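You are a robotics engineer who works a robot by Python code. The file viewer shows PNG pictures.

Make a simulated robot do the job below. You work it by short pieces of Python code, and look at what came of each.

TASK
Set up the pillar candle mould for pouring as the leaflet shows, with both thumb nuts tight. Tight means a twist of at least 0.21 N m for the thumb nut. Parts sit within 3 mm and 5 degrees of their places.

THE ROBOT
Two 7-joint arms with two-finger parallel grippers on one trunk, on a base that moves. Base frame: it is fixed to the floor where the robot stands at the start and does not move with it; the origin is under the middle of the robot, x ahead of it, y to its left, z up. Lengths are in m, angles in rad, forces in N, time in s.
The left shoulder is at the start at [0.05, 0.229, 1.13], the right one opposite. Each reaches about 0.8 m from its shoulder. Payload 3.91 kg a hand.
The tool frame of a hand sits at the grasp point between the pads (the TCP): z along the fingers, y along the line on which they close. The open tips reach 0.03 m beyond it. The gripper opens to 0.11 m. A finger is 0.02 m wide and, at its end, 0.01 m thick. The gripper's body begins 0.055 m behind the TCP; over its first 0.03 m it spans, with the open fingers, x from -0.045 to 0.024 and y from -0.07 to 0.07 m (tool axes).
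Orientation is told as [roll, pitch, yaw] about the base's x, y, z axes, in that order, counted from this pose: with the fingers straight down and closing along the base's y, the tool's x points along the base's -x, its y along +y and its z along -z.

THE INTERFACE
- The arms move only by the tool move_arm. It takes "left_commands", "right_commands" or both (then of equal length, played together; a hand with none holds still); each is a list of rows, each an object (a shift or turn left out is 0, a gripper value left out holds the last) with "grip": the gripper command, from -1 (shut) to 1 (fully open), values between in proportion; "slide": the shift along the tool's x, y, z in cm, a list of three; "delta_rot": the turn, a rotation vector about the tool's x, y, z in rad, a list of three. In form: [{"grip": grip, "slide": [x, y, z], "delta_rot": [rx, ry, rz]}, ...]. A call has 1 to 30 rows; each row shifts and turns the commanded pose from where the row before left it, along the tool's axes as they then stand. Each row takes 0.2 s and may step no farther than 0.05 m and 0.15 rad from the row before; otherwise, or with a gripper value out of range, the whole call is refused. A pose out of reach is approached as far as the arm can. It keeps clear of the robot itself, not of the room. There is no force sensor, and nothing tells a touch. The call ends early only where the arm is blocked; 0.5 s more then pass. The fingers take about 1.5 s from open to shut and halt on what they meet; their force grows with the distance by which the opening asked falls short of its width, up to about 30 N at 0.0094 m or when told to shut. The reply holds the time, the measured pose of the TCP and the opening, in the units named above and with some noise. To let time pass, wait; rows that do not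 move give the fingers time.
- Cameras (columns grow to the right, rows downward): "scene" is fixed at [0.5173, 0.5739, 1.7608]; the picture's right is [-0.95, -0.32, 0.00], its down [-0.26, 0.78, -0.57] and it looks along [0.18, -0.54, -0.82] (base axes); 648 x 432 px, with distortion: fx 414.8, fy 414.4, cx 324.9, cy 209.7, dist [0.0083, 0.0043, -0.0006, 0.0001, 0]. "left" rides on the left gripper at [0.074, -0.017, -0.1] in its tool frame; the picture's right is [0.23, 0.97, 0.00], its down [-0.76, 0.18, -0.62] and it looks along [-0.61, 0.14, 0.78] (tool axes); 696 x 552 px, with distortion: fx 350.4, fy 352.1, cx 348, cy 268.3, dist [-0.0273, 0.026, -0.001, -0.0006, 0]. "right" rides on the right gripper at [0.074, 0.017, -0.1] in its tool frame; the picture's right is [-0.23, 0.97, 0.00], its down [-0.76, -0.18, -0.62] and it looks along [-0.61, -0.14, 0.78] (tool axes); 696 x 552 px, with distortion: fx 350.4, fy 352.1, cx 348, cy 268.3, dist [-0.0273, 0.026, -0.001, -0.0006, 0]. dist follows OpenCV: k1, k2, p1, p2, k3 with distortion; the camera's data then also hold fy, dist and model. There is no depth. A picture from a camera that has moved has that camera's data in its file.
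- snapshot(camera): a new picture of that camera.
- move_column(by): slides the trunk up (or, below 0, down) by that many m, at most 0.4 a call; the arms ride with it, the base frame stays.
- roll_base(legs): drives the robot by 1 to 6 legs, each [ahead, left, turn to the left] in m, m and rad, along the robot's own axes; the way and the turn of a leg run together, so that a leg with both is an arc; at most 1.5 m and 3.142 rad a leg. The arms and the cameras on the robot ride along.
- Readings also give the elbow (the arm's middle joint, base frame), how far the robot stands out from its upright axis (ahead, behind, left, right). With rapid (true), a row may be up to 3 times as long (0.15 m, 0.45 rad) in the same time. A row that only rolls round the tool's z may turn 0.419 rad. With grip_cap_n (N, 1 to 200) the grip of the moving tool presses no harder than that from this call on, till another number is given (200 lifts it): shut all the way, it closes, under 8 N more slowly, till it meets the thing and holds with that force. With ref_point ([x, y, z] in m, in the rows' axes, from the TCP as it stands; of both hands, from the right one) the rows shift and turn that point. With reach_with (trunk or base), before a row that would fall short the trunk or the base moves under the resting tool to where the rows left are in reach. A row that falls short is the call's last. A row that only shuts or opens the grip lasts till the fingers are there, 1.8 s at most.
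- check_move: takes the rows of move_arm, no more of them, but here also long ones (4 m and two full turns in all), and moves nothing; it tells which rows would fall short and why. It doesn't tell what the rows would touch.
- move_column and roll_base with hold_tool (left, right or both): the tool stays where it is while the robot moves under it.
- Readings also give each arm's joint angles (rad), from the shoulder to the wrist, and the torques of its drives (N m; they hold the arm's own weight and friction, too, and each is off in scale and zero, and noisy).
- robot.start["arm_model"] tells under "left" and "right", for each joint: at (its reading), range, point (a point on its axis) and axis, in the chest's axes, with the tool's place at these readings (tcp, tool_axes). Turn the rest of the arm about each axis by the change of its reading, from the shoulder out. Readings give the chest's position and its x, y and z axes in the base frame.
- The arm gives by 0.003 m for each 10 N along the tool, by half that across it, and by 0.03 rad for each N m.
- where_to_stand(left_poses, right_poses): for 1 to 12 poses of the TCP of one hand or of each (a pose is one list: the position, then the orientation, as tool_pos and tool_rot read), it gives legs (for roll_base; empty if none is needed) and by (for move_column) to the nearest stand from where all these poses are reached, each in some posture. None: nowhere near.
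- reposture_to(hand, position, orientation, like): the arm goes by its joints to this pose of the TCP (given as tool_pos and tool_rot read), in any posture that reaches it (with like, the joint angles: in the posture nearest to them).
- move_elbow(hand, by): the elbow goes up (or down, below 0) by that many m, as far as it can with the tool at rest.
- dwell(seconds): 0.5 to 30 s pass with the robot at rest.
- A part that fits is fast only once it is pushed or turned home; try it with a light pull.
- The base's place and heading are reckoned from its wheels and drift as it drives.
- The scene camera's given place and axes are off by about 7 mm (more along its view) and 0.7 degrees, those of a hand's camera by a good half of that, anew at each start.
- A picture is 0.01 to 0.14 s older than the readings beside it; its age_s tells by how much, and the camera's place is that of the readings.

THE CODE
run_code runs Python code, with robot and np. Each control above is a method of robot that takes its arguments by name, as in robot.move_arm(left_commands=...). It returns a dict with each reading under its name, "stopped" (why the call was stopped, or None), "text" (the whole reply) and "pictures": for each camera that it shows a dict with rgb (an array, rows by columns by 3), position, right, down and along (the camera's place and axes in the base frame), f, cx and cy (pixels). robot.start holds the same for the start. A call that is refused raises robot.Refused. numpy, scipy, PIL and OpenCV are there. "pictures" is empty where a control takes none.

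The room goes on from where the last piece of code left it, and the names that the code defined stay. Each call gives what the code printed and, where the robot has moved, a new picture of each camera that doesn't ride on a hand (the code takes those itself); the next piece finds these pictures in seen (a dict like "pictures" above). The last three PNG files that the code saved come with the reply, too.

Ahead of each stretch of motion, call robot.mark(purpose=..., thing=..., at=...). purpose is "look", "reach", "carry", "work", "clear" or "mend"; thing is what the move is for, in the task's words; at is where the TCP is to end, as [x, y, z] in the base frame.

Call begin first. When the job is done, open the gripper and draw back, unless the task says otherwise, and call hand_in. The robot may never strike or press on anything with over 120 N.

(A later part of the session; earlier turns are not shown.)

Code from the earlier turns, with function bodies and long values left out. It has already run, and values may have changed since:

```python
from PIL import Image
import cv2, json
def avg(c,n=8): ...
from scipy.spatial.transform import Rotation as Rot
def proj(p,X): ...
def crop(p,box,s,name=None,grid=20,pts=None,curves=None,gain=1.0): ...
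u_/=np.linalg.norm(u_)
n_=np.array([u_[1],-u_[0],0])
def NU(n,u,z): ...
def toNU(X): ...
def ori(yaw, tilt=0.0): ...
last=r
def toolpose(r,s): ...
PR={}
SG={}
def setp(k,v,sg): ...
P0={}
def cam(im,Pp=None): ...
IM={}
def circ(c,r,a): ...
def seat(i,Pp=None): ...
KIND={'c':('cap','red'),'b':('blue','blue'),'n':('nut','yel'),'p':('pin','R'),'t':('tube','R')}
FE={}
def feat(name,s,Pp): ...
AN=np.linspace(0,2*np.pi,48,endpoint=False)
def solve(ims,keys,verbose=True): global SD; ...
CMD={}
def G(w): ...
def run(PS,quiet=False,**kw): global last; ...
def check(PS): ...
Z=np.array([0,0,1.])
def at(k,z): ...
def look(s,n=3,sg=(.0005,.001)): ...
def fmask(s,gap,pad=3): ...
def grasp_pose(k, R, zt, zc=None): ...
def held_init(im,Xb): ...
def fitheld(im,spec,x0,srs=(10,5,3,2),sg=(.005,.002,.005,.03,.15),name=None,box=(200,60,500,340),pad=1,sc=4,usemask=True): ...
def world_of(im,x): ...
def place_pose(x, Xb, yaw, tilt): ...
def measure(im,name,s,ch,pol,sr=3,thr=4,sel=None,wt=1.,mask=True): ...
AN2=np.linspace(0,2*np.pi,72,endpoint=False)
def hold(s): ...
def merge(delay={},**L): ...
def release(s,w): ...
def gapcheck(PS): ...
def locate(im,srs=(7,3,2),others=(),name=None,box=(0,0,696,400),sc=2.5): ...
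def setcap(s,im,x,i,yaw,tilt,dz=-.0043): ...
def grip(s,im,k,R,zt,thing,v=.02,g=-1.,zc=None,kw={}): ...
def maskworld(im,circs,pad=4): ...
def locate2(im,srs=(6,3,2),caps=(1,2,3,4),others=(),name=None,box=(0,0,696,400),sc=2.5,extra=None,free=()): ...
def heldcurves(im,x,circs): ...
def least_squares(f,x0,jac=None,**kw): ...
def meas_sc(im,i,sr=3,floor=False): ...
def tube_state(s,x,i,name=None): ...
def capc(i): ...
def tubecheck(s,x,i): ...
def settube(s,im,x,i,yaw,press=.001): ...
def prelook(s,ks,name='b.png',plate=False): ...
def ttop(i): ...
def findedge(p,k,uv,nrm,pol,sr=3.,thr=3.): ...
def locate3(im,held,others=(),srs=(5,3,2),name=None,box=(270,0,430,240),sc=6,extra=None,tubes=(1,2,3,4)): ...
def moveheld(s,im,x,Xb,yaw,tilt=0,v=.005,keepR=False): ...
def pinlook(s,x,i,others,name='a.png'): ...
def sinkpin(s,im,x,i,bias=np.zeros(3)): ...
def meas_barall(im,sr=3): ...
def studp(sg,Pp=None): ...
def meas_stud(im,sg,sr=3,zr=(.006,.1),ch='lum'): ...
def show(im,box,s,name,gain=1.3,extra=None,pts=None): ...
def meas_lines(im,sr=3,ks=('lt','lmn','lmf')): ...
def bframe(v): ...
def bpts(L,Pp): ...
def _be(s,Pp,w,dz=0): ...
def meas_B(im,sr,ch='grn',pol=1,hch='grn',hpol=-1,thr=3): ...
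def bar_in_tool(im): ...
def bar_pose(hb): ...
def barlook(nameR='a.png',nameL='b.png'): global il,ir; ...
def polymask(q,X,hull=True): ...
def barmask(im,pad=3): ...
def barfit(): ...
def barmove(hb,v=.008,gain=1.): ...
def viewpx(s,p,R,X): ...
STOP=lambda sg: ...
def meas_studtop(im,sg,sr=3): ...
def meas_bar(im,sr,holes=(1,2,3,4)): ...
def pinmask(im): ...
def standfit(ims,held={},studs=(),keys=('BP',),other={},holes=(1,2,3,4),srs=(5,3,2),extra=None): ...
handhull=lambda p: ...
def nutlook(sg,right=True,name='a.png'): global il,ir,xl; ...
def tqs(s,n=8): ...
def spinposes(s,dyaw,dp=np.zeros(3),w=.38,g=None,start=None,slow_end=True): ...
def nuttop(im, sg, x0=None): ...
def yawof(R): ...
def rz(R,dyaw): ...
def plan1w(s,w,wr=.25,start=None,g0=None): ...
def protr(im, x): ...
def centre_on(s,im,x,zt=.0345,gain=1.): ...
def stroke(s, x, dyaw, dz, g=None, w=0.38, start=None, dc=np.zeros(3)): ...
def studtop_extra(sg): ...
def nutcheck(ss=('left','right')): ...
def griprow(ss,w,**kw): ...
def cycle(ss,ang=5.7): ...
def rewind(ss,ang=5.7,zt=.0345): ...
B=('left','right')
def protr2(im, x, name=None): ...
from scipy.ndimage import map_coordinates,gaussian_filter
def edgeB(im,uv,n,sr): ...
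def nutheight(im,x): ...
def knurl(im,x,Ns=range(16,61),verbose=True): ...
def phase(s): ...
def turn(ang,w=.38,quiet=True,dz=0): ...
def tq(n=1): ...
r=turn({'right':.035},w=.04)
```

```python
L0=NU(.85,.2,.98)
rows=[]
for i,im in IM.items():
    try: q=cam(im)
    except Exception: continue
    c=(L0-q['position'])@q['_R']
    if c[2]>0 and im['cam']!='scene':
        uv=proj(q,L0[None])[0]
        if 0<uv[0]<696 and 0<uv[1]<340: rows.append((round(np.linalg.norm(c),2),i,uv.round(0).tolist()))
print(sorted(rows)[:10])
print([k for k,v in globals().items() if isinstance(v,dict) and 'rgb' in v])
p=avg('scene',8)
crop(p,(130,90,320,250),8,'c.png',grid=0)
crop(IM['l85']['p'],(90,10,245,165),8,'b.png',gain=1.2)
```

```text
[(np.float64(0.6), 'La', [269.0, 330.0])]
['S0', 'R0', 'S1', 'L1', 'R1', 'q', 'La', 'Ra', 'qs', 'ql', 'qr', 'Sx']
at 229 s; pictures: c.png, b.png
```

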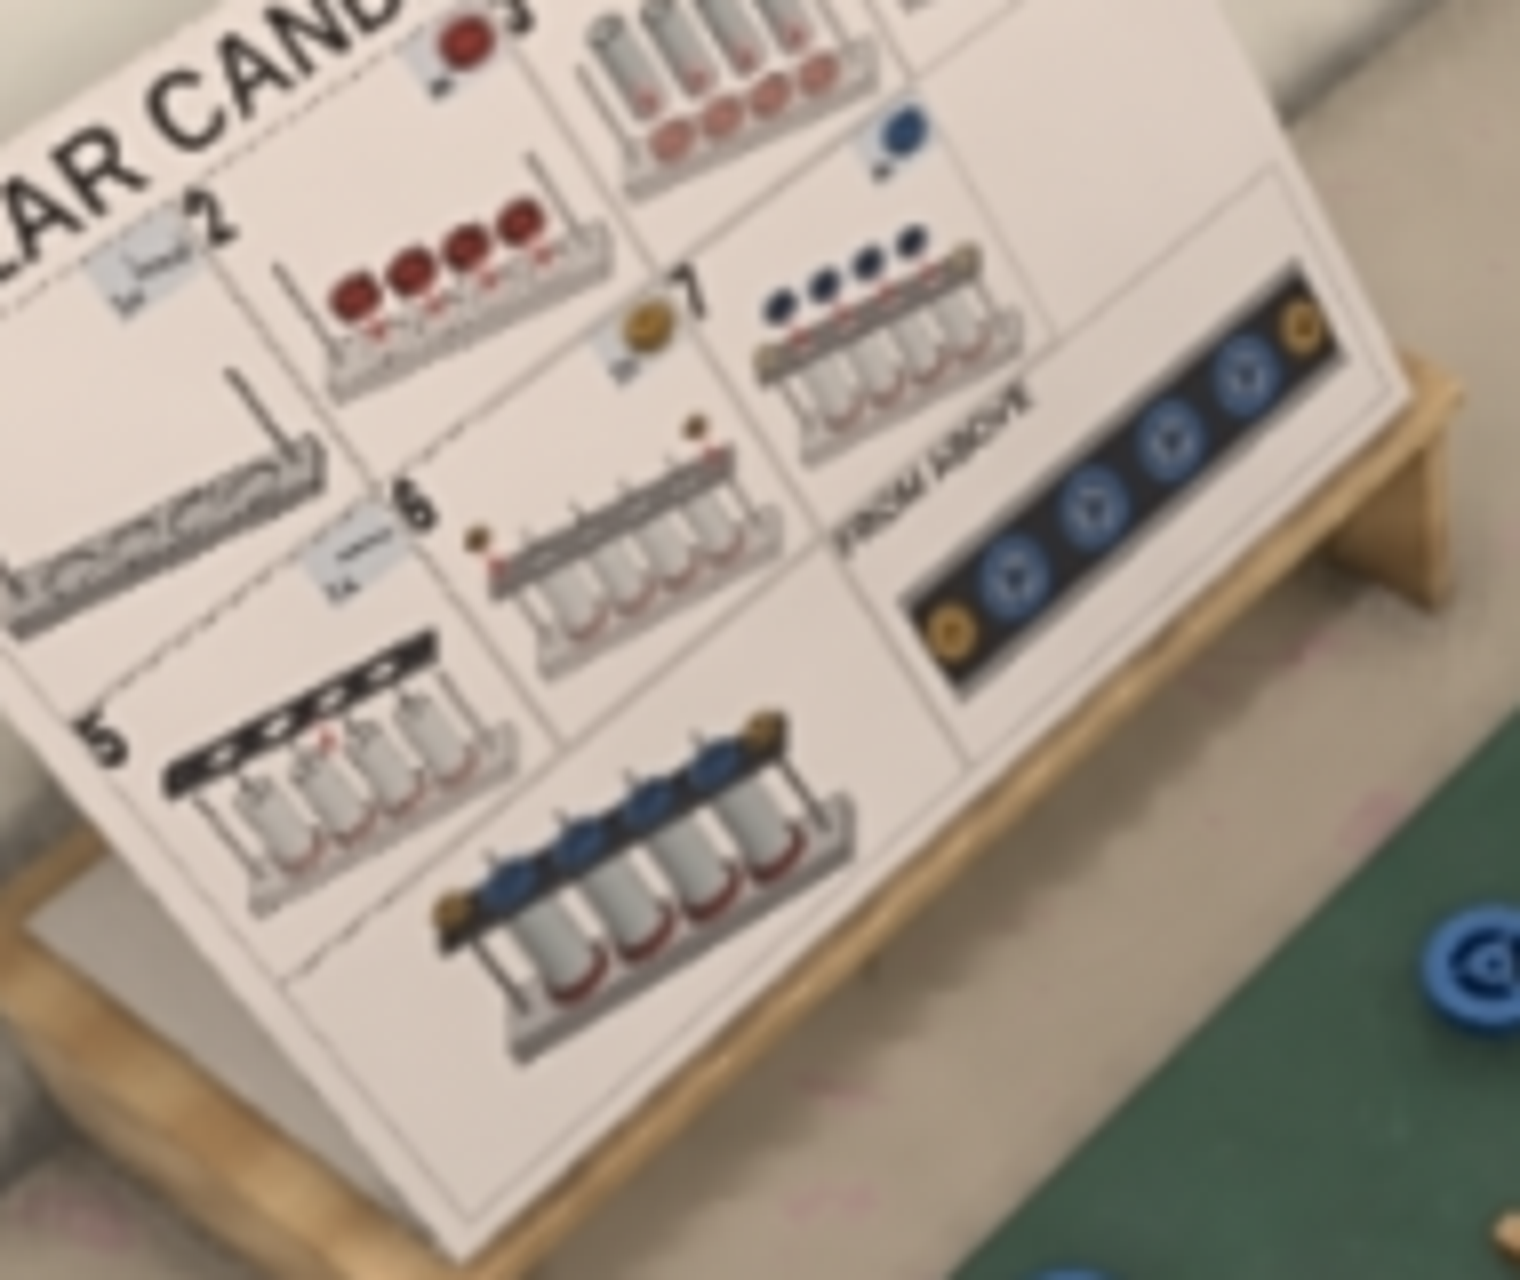

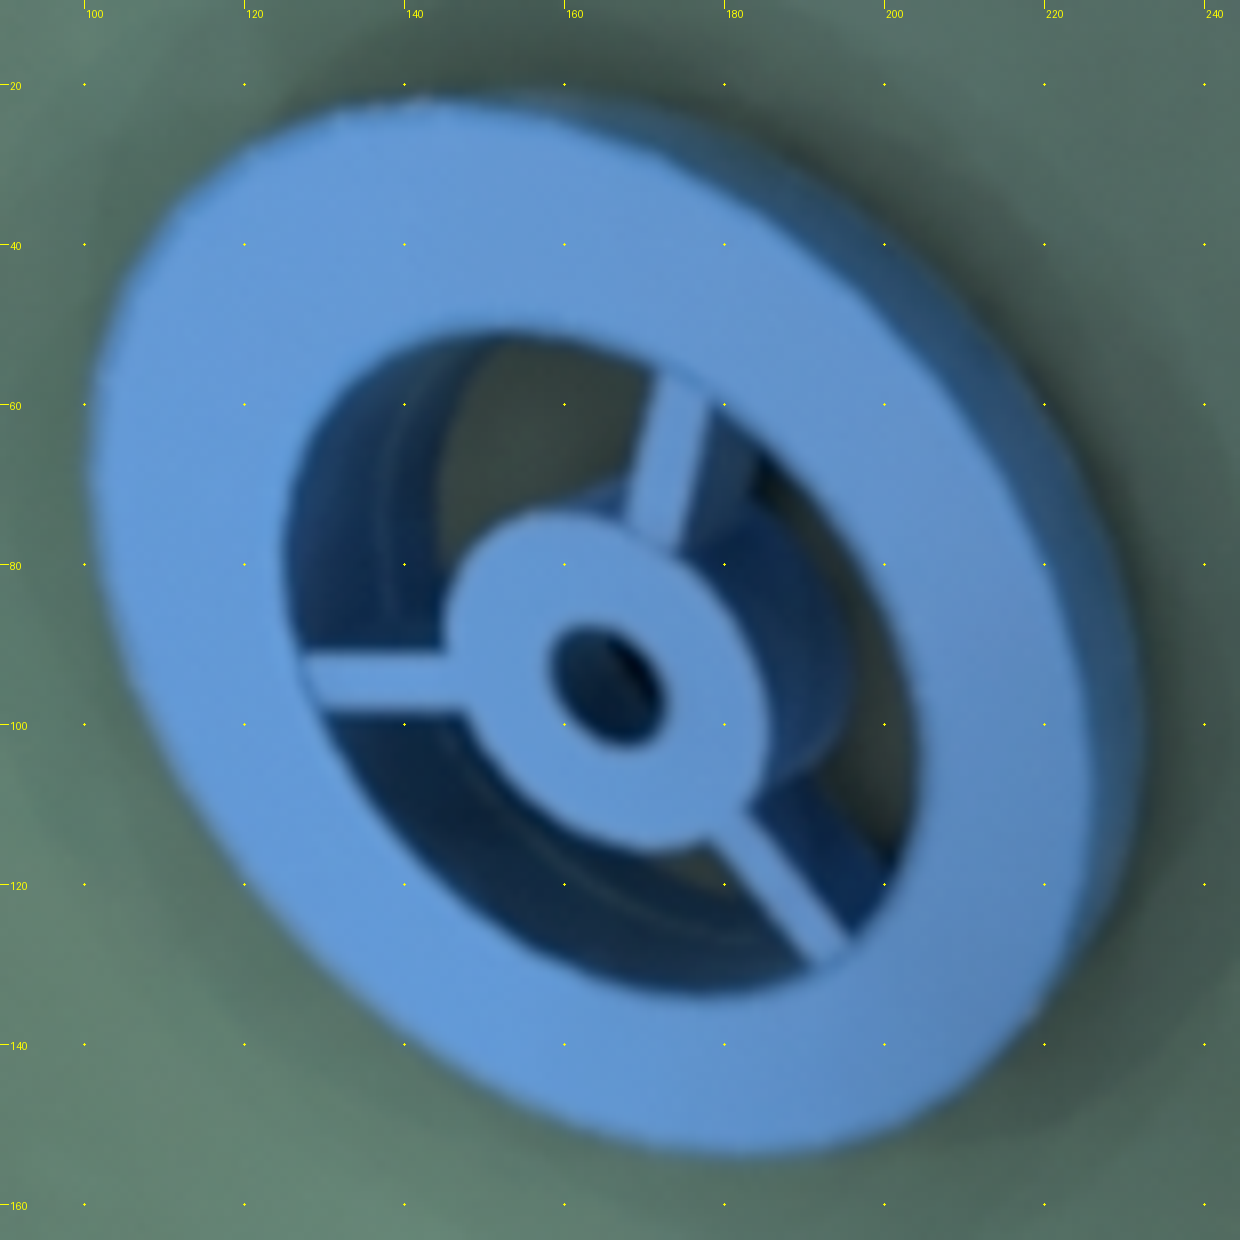

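```python
p=avg('scene',24)
cs=np.array([[951,630],[1014,575],[1093,507],[1170,439],[1246,374],[1303,324]])/8+[130,90]-.5
src=np.array([[-.150,0],[-.099,0],[-.033,0],[.033,0],[.099,0],[.150,0],[-.168,.028],[.168,.028],[.168,-.028],[-.168,-.028]])
dst=np.vstack([cs,np.array([[905,608],[1296,266],[1338,354],[960,693]])/8+[130,90]-.5])
Hm,_=cv2.findHomography(src,dst)
xs,ys=np.meshgrid(np.arange(-.19,.19,.00025),np.arange(.045,-.045,-.00025))
uv=cv2.perspectiveTransform(np.c_[xs.ravel(),ys.ravel()][None],Hm)[0]
img=np.stack([map_coordinates(p['f32'][...,c],uv[:,::-1].T,order=3).reshape(xs.shape) for c in range(3)],-1)
I=Image.new('RGB',(1520,760)); I.paste(Image.fromarray(np.clip(img*1.5,0,255).astype(np.uint8)),(0,0))
a=np.linspace(0,2*np.pi,72,endpoint=False); acc=0
for x0 in(-.099,-.033,.033,.099):
    uv=cv2.perspectiveTransform(np.c_[x0+.0105*np.cos(a),.0105*np.sin(a)][None],Hm)[0]; v=map_coordinates(p['f32'][...,0],uv[:,::-1].T,order=3)
    F=(v*np.exp(-3j*a)).mean(); print('dark spoke at deg',np.degrees((np.pi-np.angle(F))/3).round(0)%120,'amp',abs(F).round(1))
    j=int(round((x0+.19)/.00025)); acc=acc+img[60:300,j-120:j+120]/4
I.paste(Image.fromarray(np.clip(acc*2,0,255).astype(np.uint8)).resize((400,400),Image.BICUBIC),(0,360)); I.save('c.png')
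# disc shape from the close pictures
zm=PR['zmat'][0]
setp('dd',[.0226,.014,.007,.0025,.009,.0146],[.001,.002,.002,.001,.003,.001])
for k in('b1','b2','b3','b4'):
    for j,nm in enumerate('OIHC'): FE[f'D{nm}{k}']=(lambda s,Pp,k=k,j=j: circ(np.r_[Pp[k],Pp['zmat'][0]+Pp['dd'][5]],Pp['dd'][j],s))
    FE[f'DF{k}']=(lambda s,Pp,k=k: circ(np.r_[Pp[k],Pp['zmat'][0]+Pp['dd'][4]],Pp['dd'][0],s))
im=IM['l85']; a=np.linspace(0,2*np.pi,80)
cur=[feat(f'D{c}b2',a,PR) for c in 'OIHCF']+[circ(at('b2',zm),.014,a),circ(at('b2',zm+.0146-.012),.007,a)]
show(im,(90,10,245,165),8,'b.png',extra=cur)
print(KIND)
```

```text
dark spoke at deg 119.0 amp 4.0
dark spoke at deg 4.0 amp 3.1
dark spoke at deg 118.0 amp 3.9
dark spoke at deg 2.0 amp 3.9
{'c': ('cap', 'red'), 'b': ('blue', 'blue'), 'n': ('nut', 'yel'), 'p': ('pin', 'R'), 't': ('tube', 'R')}
at 229 s; pictures: c.png, b.png
```

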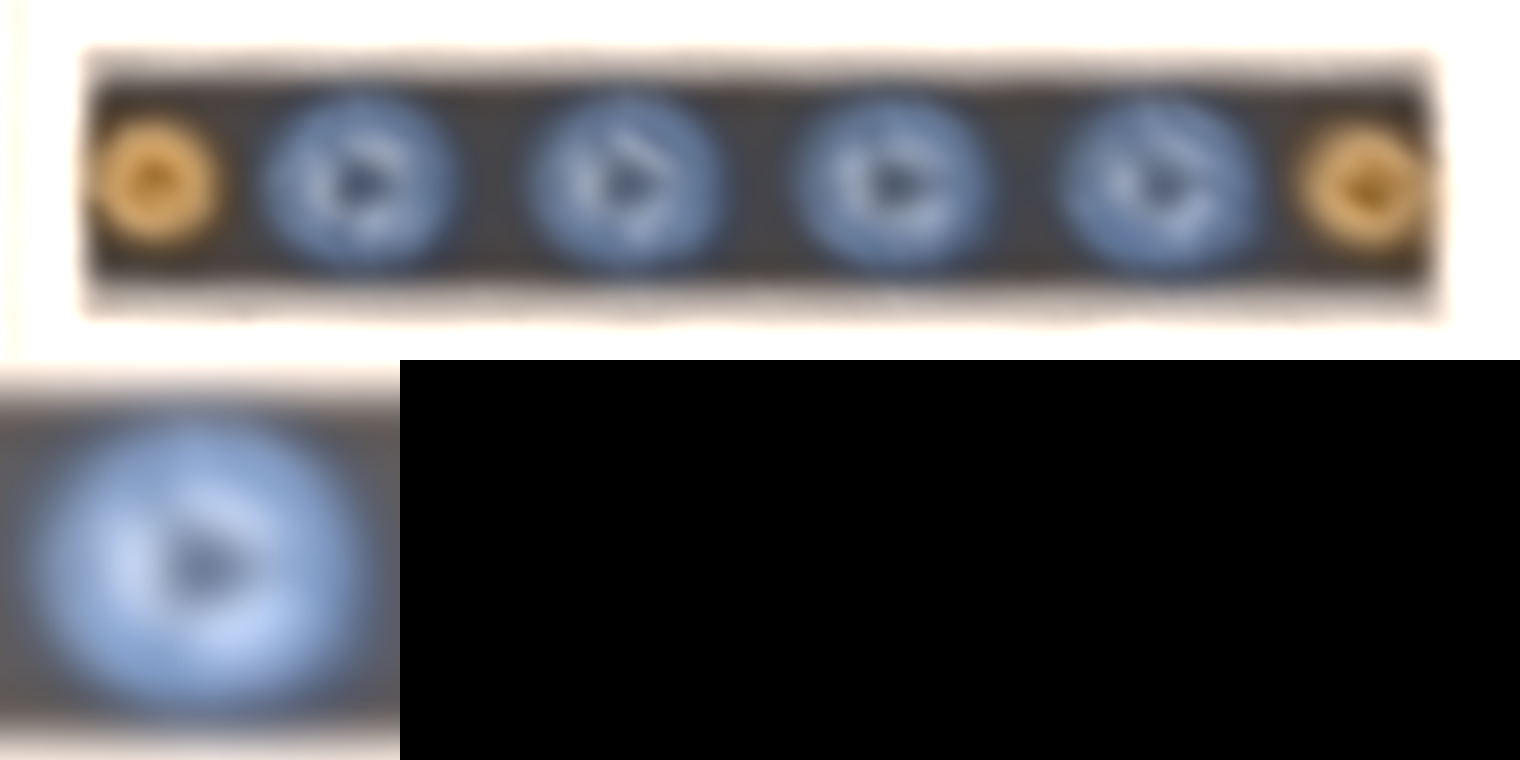

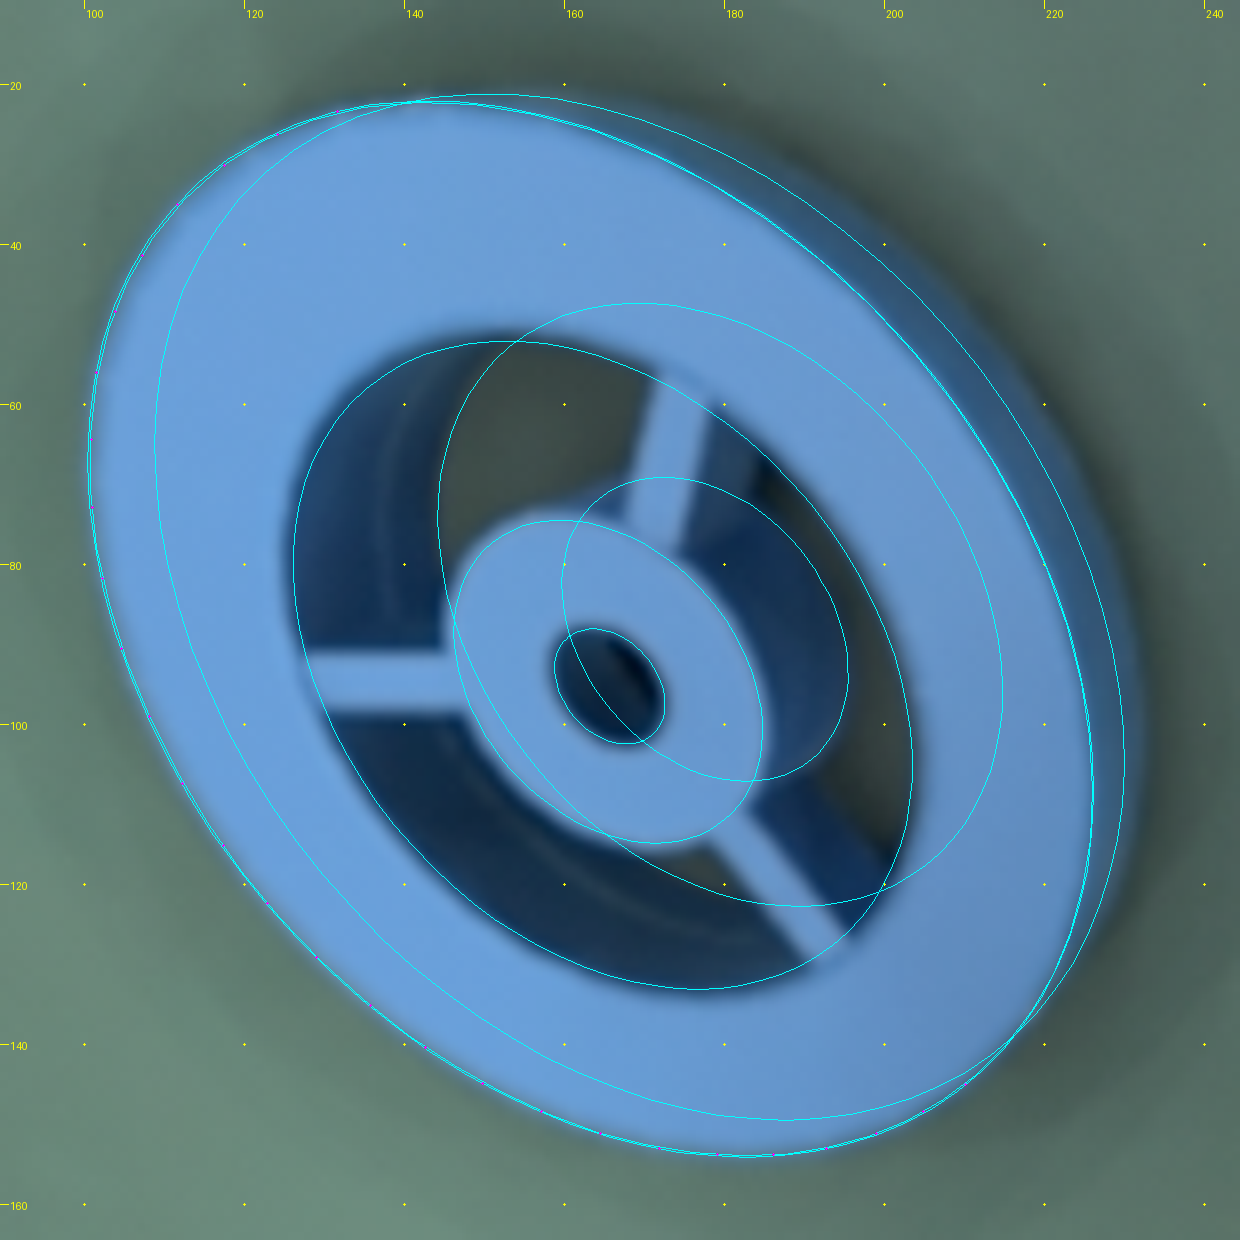

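```python
def meas_disc(im,k,sr):
    im['obs'].pop(k+':top',None)
    measure(im,f'DO{k}',AN2,'B',-1,sr,8); measure(im,f'DI{k}',AN2,'B',1,sr,10); measure(im,f'DH{k}',AN2,'B',-1,min(sr,3),10); measure(im,f'DC{k}',AN,'B',1,min(sr,2),10)
    measure(im,f'DF{k}',AN2,'blue',-1,min(sr,3),5,sel='near')
def seen_in(k,maxd=.45):
    out=[]
    for i,im in IM.items():
        if im['cam']=='scene' or 'gap' not in im: continue
        q=cam(im); X_=circ(at(k,zm+.0146),.0226,np.linspace(0,6.28,12)); c=(X_-q['position'])@q['_R']
        if c[:,2].min()<.03 or np.linalg.norm(c[0])>maxd or (abs(c[:,:2])/c[:,2:]).max()>1.1: continue
        uv=proj(q,X_)
        if uv.min()<6 or uv[:,0].max()>690 or uv[:,1].max()>540: continue
        if fmask(im['cam'],im['gap'])[uv[:,1].astype(int),uv[:,0].astype(int)].any(): continue
        out.append((round(np.linalg.norm(c[0]),2),i))
    return sorted(out)
def spokes(im,c,Rz=None):
    # direction (deg from +n towards +u, mod 120) of the spokes of a disc whose top centre is c
    q=cam(im); a=np.linspace(0,2*np.pi,360,endpoint=False); v=0
    for r in(.009,.0105,.012):
        uv=proj(q,c+r*(np.cos(a)[:,None]*n_+np.sin(a)[:,None]*u_)); v=v+map_coordinates(im['p']['f32'][...,2] if 'f32' in im['p'] else im['p']['rgb'][...,2].astype(float),uv[:,::-1].T,order=1)
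    s=v.reshape(3,120).min(0)+.3*v.reshape(3,120).mean(0); from scipy.ndimage import gaussian_filter1d as g1
    return int(np.argmax(g1(s,3,mode='wrap')))
for k in('b1','b2','b3','b4'):
    S=seen_in(k)[:5]; print(k,toNU(at(k,0)),[(d,i,spokes(IM[i],at(k,zm+.0146))) for d,i in S])
```

```text
b1 [0.4765 0.4254 0.    ] [(np.float64(0.23), 'l19', 116), (np.float64(0.27), 'l36', 117), (np.float64(0.28), 'l18', 117), (np.float64(0.28), 'l8', 117), (np.float64(0.3), 'l111', 116)]
b2 [0.5037 0.4953 0.    ] [(np.float64(0.15), 'l87', 15), (np.float64(0.18), 'l85', 15), (np.float64(0.28), 'l36', 14), (np.float64(0.32), 'l35', 15), (np.float64(0.34), 'l44', 14)]
b3 [0.702 0.237 0.   ] [(np.float64(0.18), 'l3', 48), (np.float64(0.22), 'l1', 49), (np.float64(0.41), 'l105', 49), (np.float64(0.41), 'l93', 49), (np.float64(0.42), 'l91', 49)]
b4 [0.7187 0.4244 0.    ] [(np.float64(0.17), 'l55', 73), (np.float64(0.21), 'l54', 63), (np.float64(0.25), 'l19', 62), (np.float64(0.29), 'l18', 62), (np.float64(0.29), 'l8', 62)]
at 229 s; pictures: none, as the robot has not moved
```

```python
use={'l85':'b2','l87':'b2','l3':'b3','l54':'b4','l19':'b1','l1':'b3'}
setp('dd',[.0226,.0143,.0072,.0025,.0065,.0146],[.001,.001,.001,.001,.003,.0005])
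for sr in(3,2):
    for i,k in use.items():
        IM[i]['mask']=fmask('left',IM[i]['gap']); meas_disc(IM[i],k,sr)
    solve(list(use),['dd','b1','b2','b3','b4'])
print((PR['dd']*1e3).round(2),(SD['dd']*1e3).round(2))
for k in('b1','b2','b3','b4'): print(k,toNU(at(k,0)))
uv=proj(cam(IM['l3']),at('b3',zm+.01)[None])[0].astype(int); show(IM['l3'],(uv[0]-80,uv[1]-70,uv[0]+80,uv[1]+70),7,'a.png')
uv=proj(cam(IM['l54']),at('b4',zm+.01)[None])[0].astype(int); show(IM['l54'],(uv[0]-80,uv[1]-70,uv[0]+80,uv[1]+70),7,'b.png')
print(yawof(CMD['left'][1]),yawof(CMD['right'][1]),last['left_joint angles'],last['right_joint angles'])
```

```text
{'l85': (299, 0.13), 'l87': (191, 0.14), 'l3': (135, 0.27), 'l54': (362, 0.09), 'l19': (273, 0.14), 'l1': (433, 0.1)}
{'l85': (302, 0.11), 'l87': (277, 0.16), 'l3': (278, 0.14), 'l54': (363, 0.1), 'l19': (278, 0.15), 'l1': (432, 0.12)}
[22.5  14.35  7.32  2.55  5.06 14.81] [0.03 0.02 0.02 0.02 0.23 0.21]
b1 [0.4769 0.4254 0.    ]
b2 [0.5037 0.4953 0.    ]
b3 [0.7019 0.2369 0.    ]
b4 [0.7187 0.4243 0.    ]
0.15274110616967812 -3.0949999999999998 [1.658, 0.883, -1.627, 2.257, -1.534, 1.546, -1.651] [1.754, 0.759, -1.731, 2.26, -1.487, 1.463, 1.477]
at 229 s; pictures: a.png, b.png
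```

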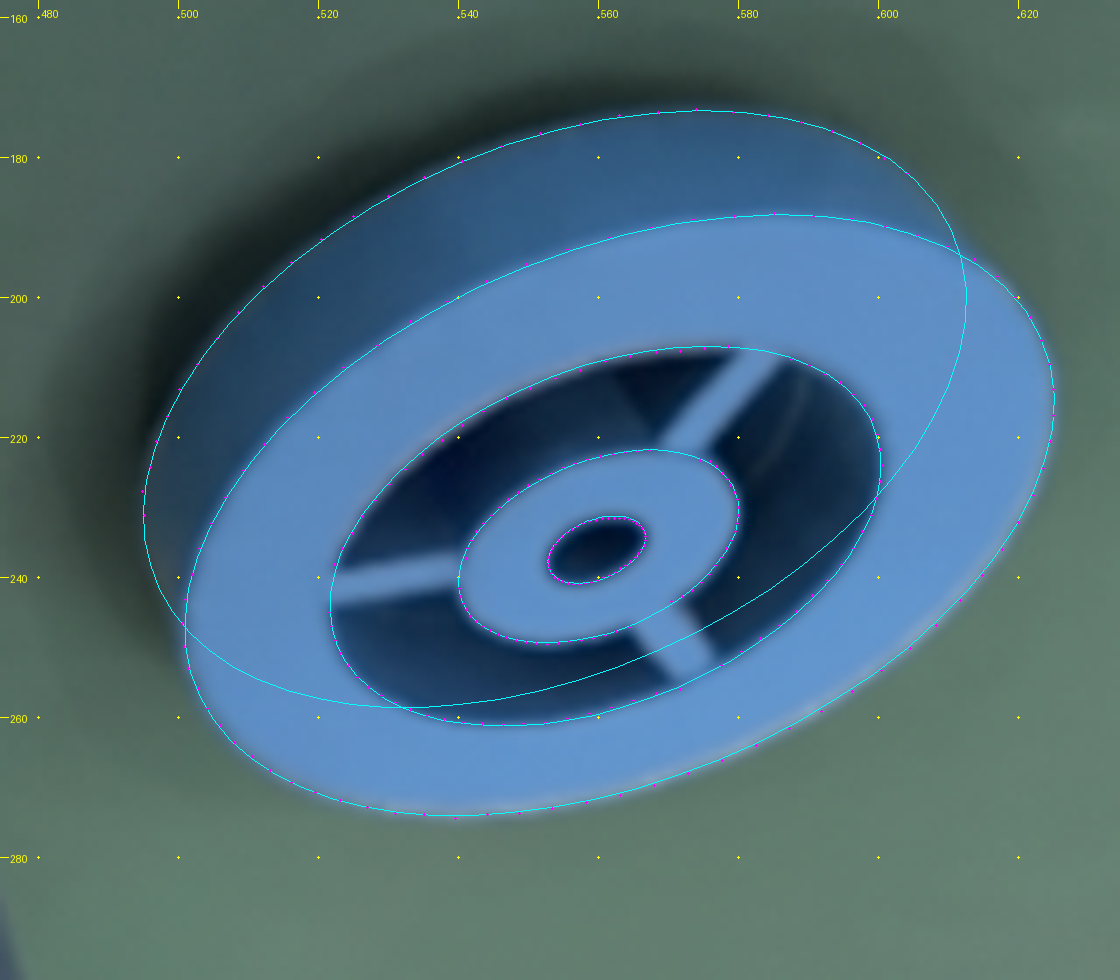

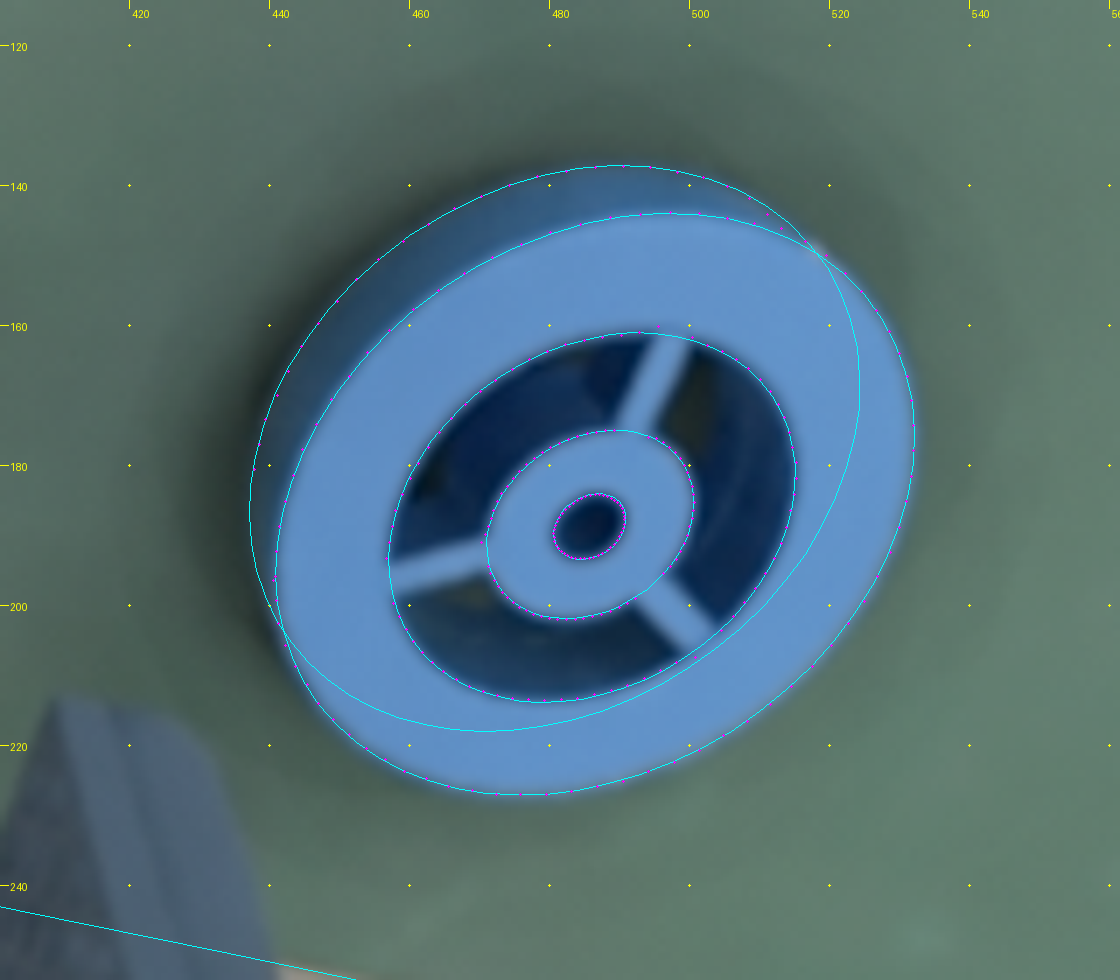

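```python
HD=PR['dd'][5]
DISC=[(.0225,HD,'B',-1,None,8),(.01435,HD,'B',1,None,10),(.00732,HD,'B',-1,None,10),(.00255,HD,'B',1,None,10)]
SPK={'b1':116.5,'b2':14.5,'b3':49,'b4':62}
YG={'b2':np.radians(74.5),'b4':np.radians(122),'b3':np.radians(109),'b1':np.radians(270)}
ZT=.008
pl0=CMD['left'][0]; pr0=CMD['right'][0]
pg=grasp_pose('b2',ori(YG['b2']),ZT)
wl=[dict(p=pl0+.045*Z,v=.025,b=.015),dict(p=NU(.49,.46,1.05),R=ori(1.0),g=G(.066),b=.05),dict(p=pg+.07*Z,R=ori(YG['b2']),b=.03),dict(p=pg+.03*Z,v=.025)]
wr=[dict(p=pr0+.06*Z,v=.025,b=.025),dict(p=NU(.40,-.20,1.12),g=G(.06))]
PS=merge(left=plan1w('left',wl,.14,g0=G(.04)),right=plan1w('right',wr,.14,g0=G(.04))); gapcheck(PS); t=check(PS)
```

```text
hand gap min 0.156 at 0 of 14
14 rows: every row is in reach
at 229 s; pictures: scene
```

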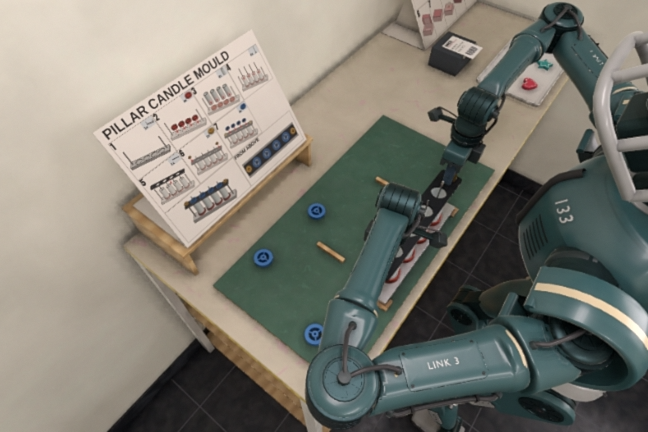

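```python
robot.mark(purpose='clear',thing='thumb nuts',at=[float(x) for x in wr[-1]['p']])
griprow(B,.04)
robot.mark(purpose='reach',thing='blue centring disc',at=[float(x) for x in pg])
run(PS)
def disclook(k,others=()):
    im=look('left'); im['mask']=fmask('left',im['gap'])
    for sr in(6,3,2):
        for j in (k,)+tuple(others): meas_disc(im,j,sr)
        solve([im['id']],[k],verbose=sr==2)
    print('e',(PR['e_'+im['id']]*1e3).round(1),k,toNU(at(k,0)),'spokes',spokes(im,at(k,zm+HD))); show(im,(0,0,696,400),2,'b.png'); return im
il=disclook('b2',('b1',))
```

```text
t 232.8 rows 14 chest [0.1614, 0.1013, 1.2028]
left NUz [0.5035 0.4963 0.9279] err mm [-0.2  1.  -3. ] rot mrad [ 2. -1. -4.] gap 0.0662 q [ 1.51  1.23 -1.78  1.96 -1.7   1.33 -1.14] tq [ 9.14  0.76  6.28  1.49  0.1  -0.13 -0.03] elb [0.27 0.67 1.19]
right NUz [ 0.3992 -0.2007  1.1171] err mm [-0.8 -0.7 -2.9] rot mrad [ 1. -2. -2.] gap 0.0596 q [ 1.95  1.64 -1.49  2.35 -1.26  1.91  0.77] tq [ 2.82 -3.53  5.3  -1.96 -0.04 -0.05  0.01] elb [ 0.19 -0.39  1.2 ]
l114 cam-tool err mm [ 0.5  0.6 -1.7] mrad [ 1.2 -0.  -5. ]
{'l114': (406, 0.1)}
e [-0.3  0.2 -0.7 -0.2  0.2  0.1] b2 [0.5042 0.4955 0.    ] spokes 14
at 233 s; pictures: scene, b.png
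```

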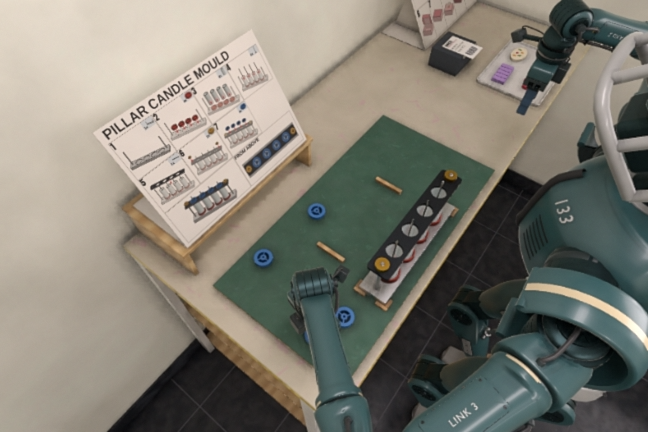

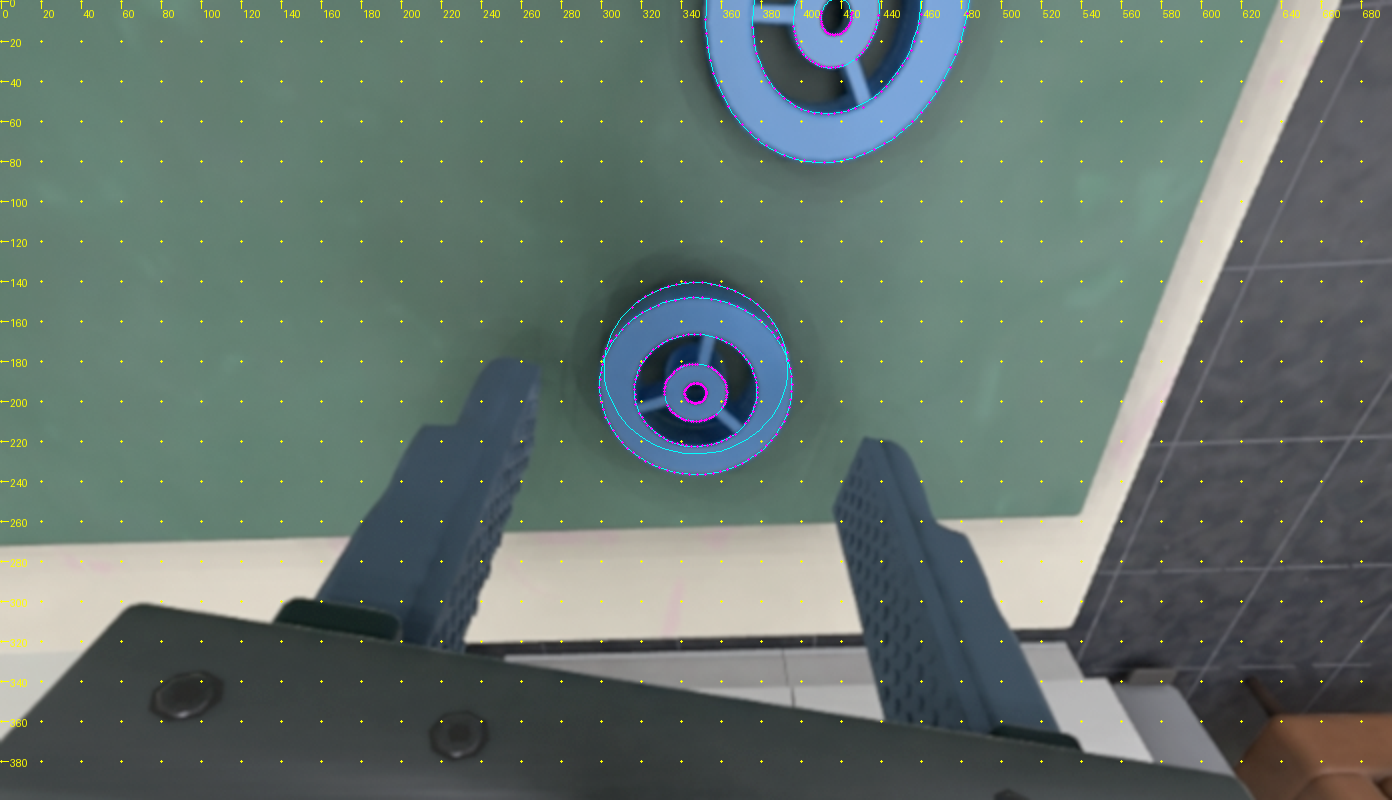

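```python
def discgrip(k):
    global il,xd,SPH
    il=grip('left',il,k,ori(YG[k]),ZT,'blue centring disc',v=.015)
    xd=fitheld(il,DISC,held_init(il,at(k,zm)),srs=(6,3,2),sg=(.002,.002,.0007,.01,.02),name='a.png',box=(250,130,450,310),sc=5)
    o,up=world_of(il,xd); print('disc',toNU(o),'up',toNU(up),'spokes',spokes(il,o+HD*up))
discgrip('b2')
# pin tips from the pictures taken so far
for i in range(1,5): setp(f'pT{i}',seat(i)+.147*Z,[.002,.002,.001])
print([ (k,toNU(PR[k])) for k in ('pT1','pT4')]); print(PR['pin'])
```

```text
t 235.1 rows 5 chest [0.1614, 0.1013, 1.2028]
left NUz [0.5034 0.4943 0.9021] err mm [-0.6 -0.5 -1.3] rot mrad [ 1.  0. -1.] gap 0.0436 q [ 1.45  1.21 -1.79  1.93 -1.74  1.27 -1.13] tq [ 9.64  1.06  5.93  1.44  0.14 -0.1   0.  ] elb [0.28 0.66 1.18]
l115 cam-tool err mm [-0.3  0.1 -0.6] mrad [ 2.   0.5 -0.1]
held l115 mm [-1.03  0.03 38.73] rot [ 0.004 -0.001] sd [0.2 0.1 0.3 4.7 5.6] n 320 med 0.1
disc [0.5039 0.496  0.8641] up [-0.004  -0.0014  1.    ] spokes 14
[('pT1', array([0.4557, 0.079 , 1.0282])), ('pT4', array([0.456 , 0.2772, 1.0282]))]
[0.0181 0.0004 0.144 ]
at 235 s; pictures: scene, a.png
```

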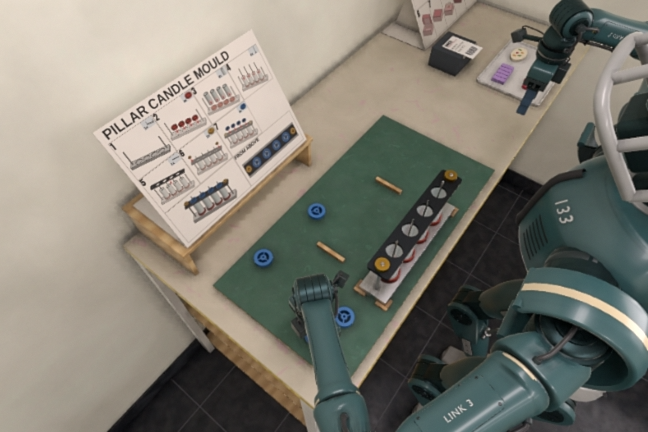

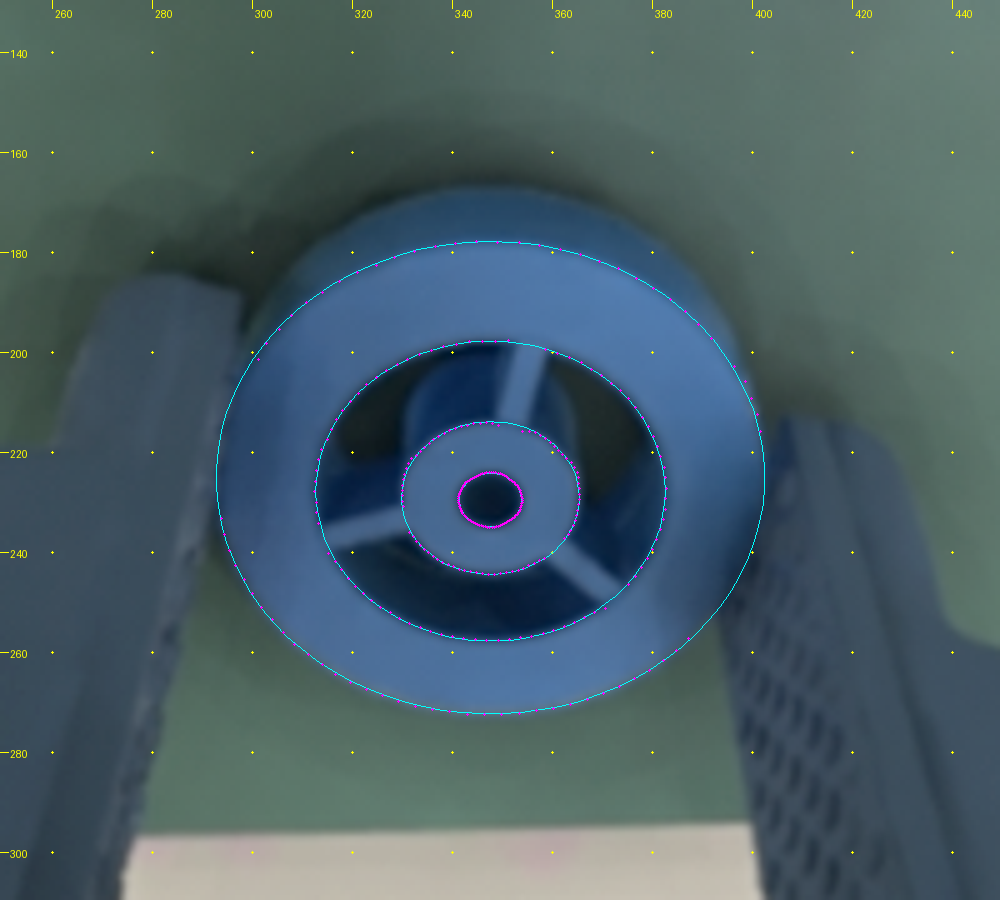

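```python
setp('pr',[.002],[.0003])
def meas_pinrod(im,i,sr=3,zr=(-.036,-.005)):
    q=cam(im); T=PR[f'pT{i}']; d=T-q['position']; t=np.cross(d,Z); t/=np.linalg.norm(t); zs=np.linspace(*zr,20)
    for side in(-1,1):
        nm=f'pU{i}{side}{im["id"]}:x'
        FE[nm]=(lambda s,Pp,i=i,tt=t*side: Pp[f'pT{i}']+tt*Pp['pr'][0]+s[:,None]*Z)
        X_=FE[nm](zs,PR); c=(X_-q['position'])@q['_R']; k=(c[:,2]>.03)&(abs(c[:,0])<1.05*c[:,2])&(abs(c[:,1])<.8*c[:,2])
        if k.sum()<5: continue
        s_=zs[k]; X_=X_[k]; uv=proj(q,X_); tg=proj(q,X_+1e-4*Z)-uv; tg/=np.linalg.norm(tg,axis=1)[:,None]; nr=np.c_[tg[:,1],-tg[:,0]]
        m,ok,st=findedge(im['p'],'lum',uv,nr,0,sr,8); M=im['mask']
        ok&=M[np.clip(uv[:,1],0,551).astype(int),np.clip(uv[:,0],0,695).astype(int)]==0
        if ok.sum()>=4: im['obs'][nm]=(s_[ok],m[ok],nr[ok],.7)
        else: im['obs'].pop(nm,None)
use={'l69':[1],'l71':[1],'l83':[1],'r65':[2,3],'r67':[2,3],'l66':[4],'l68':[4],'r86':[1],'l89':[4]}
for sr in(4,3,2):
    for i,ps in use.items():
        IM[i]['mask']=fmask(IM[i]['cam'],IM[i]['gap'])
        for j in ps: meas_pinrod(IM[i],j,sr)
    keep={i:dict(IM[i]['obs']) for i in use}; ek={i:PR.pop('e_'+i) for i in []}
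    for i in use:
        IM[i]['obs']={n:v for n,v in IM[i]['obs'].items() if n.startswith('pU')}
        P0['e_'+i]=PR['e_'+i].copy(); SG['e_'+i]=np.ones(6)*np.r_[[.0002]*3,[.0005]*3]
    solve(list(use),['pT1','pT2','pT3','pT4','pr'],verbose=sr==2)
    for i in use: IM[i]['obs']=keep[i]
o,R=bframe(PR['BP']); HOLE={i:feat(f'Bh:{i}',np.array([0,np.pi]),PR).mean(0) for i in range(1,5)}
for i in range(1,5): print(i,'tip-seat',(toNU(PR[f'pT{i}']-seat(i))*1e3).round(1),'sd',(SD[f'pT{i}']*1e3).round(1),'hole-seat',(toNU(HOLE[i]-seat(i))*1e3).round(1))
print(PR['pr'])
I=Image.new('RGB',(1500,1000))
for j,(i,pn) in enumerate([('l69',1),('l83',1),('r67',3),('r67',2),('r65',2),('l68',4)]):
    q=cam(IM[i]); uv=proj(q,PR[f'pT{pn}'][None])[0].astype(int); box=(uv[0]-50,uv[1]-60,uv[0]+50,uv[1]+40)
    cur=[proj(q,feat(n,np.linspace(-.036,-.003,9),PR)) for n in IM[i]['obs'] if n.startswith(f'pU{pn}')]
    I.paste(crop(IM[i]['p'],box,5,None,grid=0,curves=cur,pts=proj(q,PR[f'pT{pn}'][None]),gain=1.3),(500*(j%3),500*(j//3)))
I.save('c.png')
```

```text
{'l69': (37, 0.07), 'l71': (39, 0.03), 'l83': (40, 0.1), 'r65': (78, 0.05), 'r67': (59, 0.07), 'l66': (38, 0.21), 'l68': (39, 0.22), 'r86': (19, 0.05), 'l89': (22, 0.07)}
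1 tip-seat [ -0.2  -0.6 147. ] sd [0.2 0.2 1. ] hole-seat [  0.5  -1.3 106.5]
2 tip-seat [  0.1   0.6 147. ] sd [0.8 1.5 1. ] hole-seat [  0.3  -1.3 106.5]
3 tip-seat [  0.5  -0.  147. ] sd [0.5 0.5 1. ] hole-seat [  0.2  -1.3 106.4]
4 tip-seat [ -0.1  -0.3 147. ] sd [0.4 0.6 1. ] hole-seat [ -0.   -1.3 106.4]
[0.0019]
at 235 s; pictures: c.png
```

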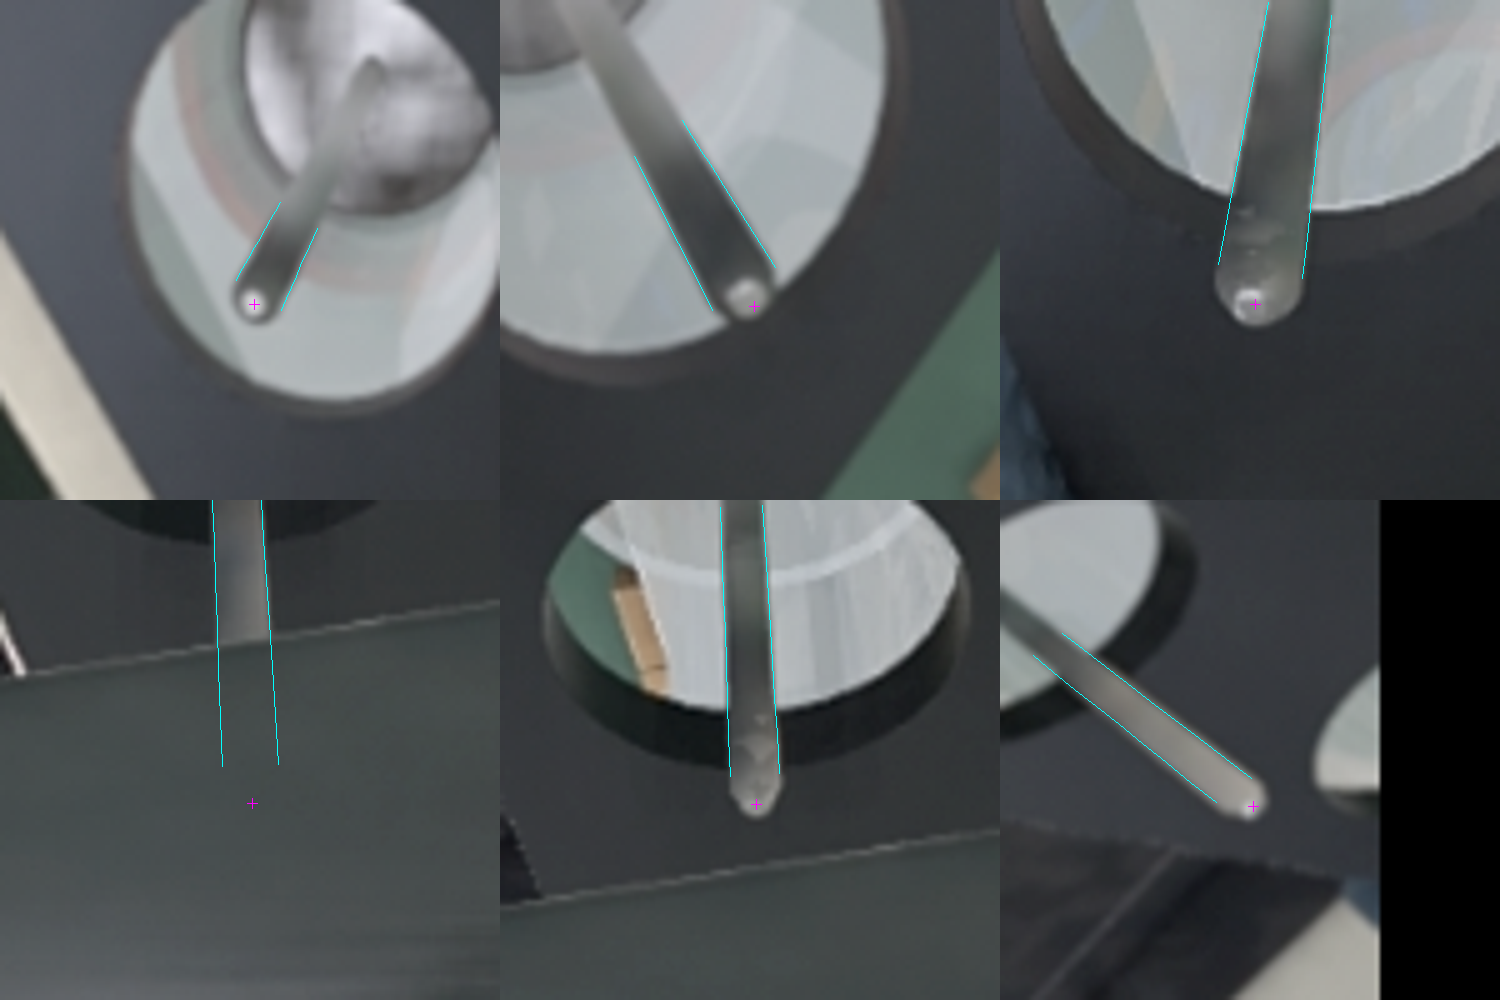

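```python
def discfit(i,keys=()):
    global il,xd
    il=look('left'); xd=fitheld(il,DISC,xd,srs=(3,2),sg=(.001,.001,.001,.01,.03))
    def ex(im,sr): pass
    others=[[(HOLE[j],.0235),(HOLE[j]+.011*Z,.0235)] for j in PLACED]+[[(np.r_[studp(sg)[:2],PR['BP'][2]],.016),(np.r_[studp(sg)[:2],PR['BP'][2]+.015],.016)] for sg in(-1,1)]
    standfit([il],held={'left':(xd,[(.0225,.005),(.0225,HD),(.018,0)])},keys=keys,other={'left':others},holes=[j for j in range(1,5) if j not in PLACED],extra=placed_extra)
    o,up=world_of(il,xd); print('disc-pin tip',(toNU(o-PR[f'pT{i}'])*1e3).round(1),'disc-hole',(toNU(o-HOLE[i])*1e3).round(2),'up',toNU(up),'spokes',spokes(il,o+HD*up))
    show(il,(170,20,530,330),4,'a.png'); return o
def placed_extra(im,sr): pass
PLACED=[]
def carry_disc(i,yaw,via):
    pt,Rt=place_pose(xd,PR[f'pT{i}']+.008*Z,yaw,0); pt=pt+.001*n_-.0007*u_+.0007*Z
    robot.mark(purpose='carry',thing='blue centring disc',at=[float(x) for x in place_pose(xd,HOLE[i]-.005*Z,yaw,0)[0]])
    w=via+[dict(p=pt+.02*Z,R=Rt,b=.018),dict(p=pt,v=.012)]
    PS={'left':plan1w('left',w,.14)}; gapcheck(PS); t=check(PS); assert 'every row' in t
    run(PS); return discfit(i)
p0=CMD['left'][0]
o=carry_disc(1,np.pi/2+np.radians(.5),[dict(p=p0+.03*Z,v=.025,b=.02),dict(p=NU(.50,.46,1.10),b=.08)])
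```

```text
hand gap min 0.122 at 17 of 18
18 rows: every row is in reach
t 239.1 rows 18 chest [0.1609, 0.1002, 1.1987]
left NUz [0.4561 0.0773 1.0731] err mm [-0.6  0.6 -2.5] rot mrad [-3. -4.  0.] gap 0.0436 q [ 1.83  0.02 -1.6   1.73 -1.32  1.5   0.09] tq [11.83  1.74  6.05 -0.37  0.   -0.24  0.06] elb [0.46 0.38 1.28]
l116 cam-tool err mm [ 0.5  0.2 -0.9] mrad [-3.5 -3.4  0.3]
held l116 mm [-0.55  0.07 38.13] rot [-0.005  0.008] sd [0.3 0.1 0.4 6.6 7. ] n 267 med 0.1
{'l116': (256, 0.19)}
e [array([-1.7,  0.4, -0.4, -1.7, -2.5,  0.5])]
disc-pin tip [ 0.3 -1.4  7.9] disc-hole [-0.4  -0.61 48.45] up [0.0026 0.0137 0.9999] spokes 30
at 239 s; pictures: scene, a.png
```

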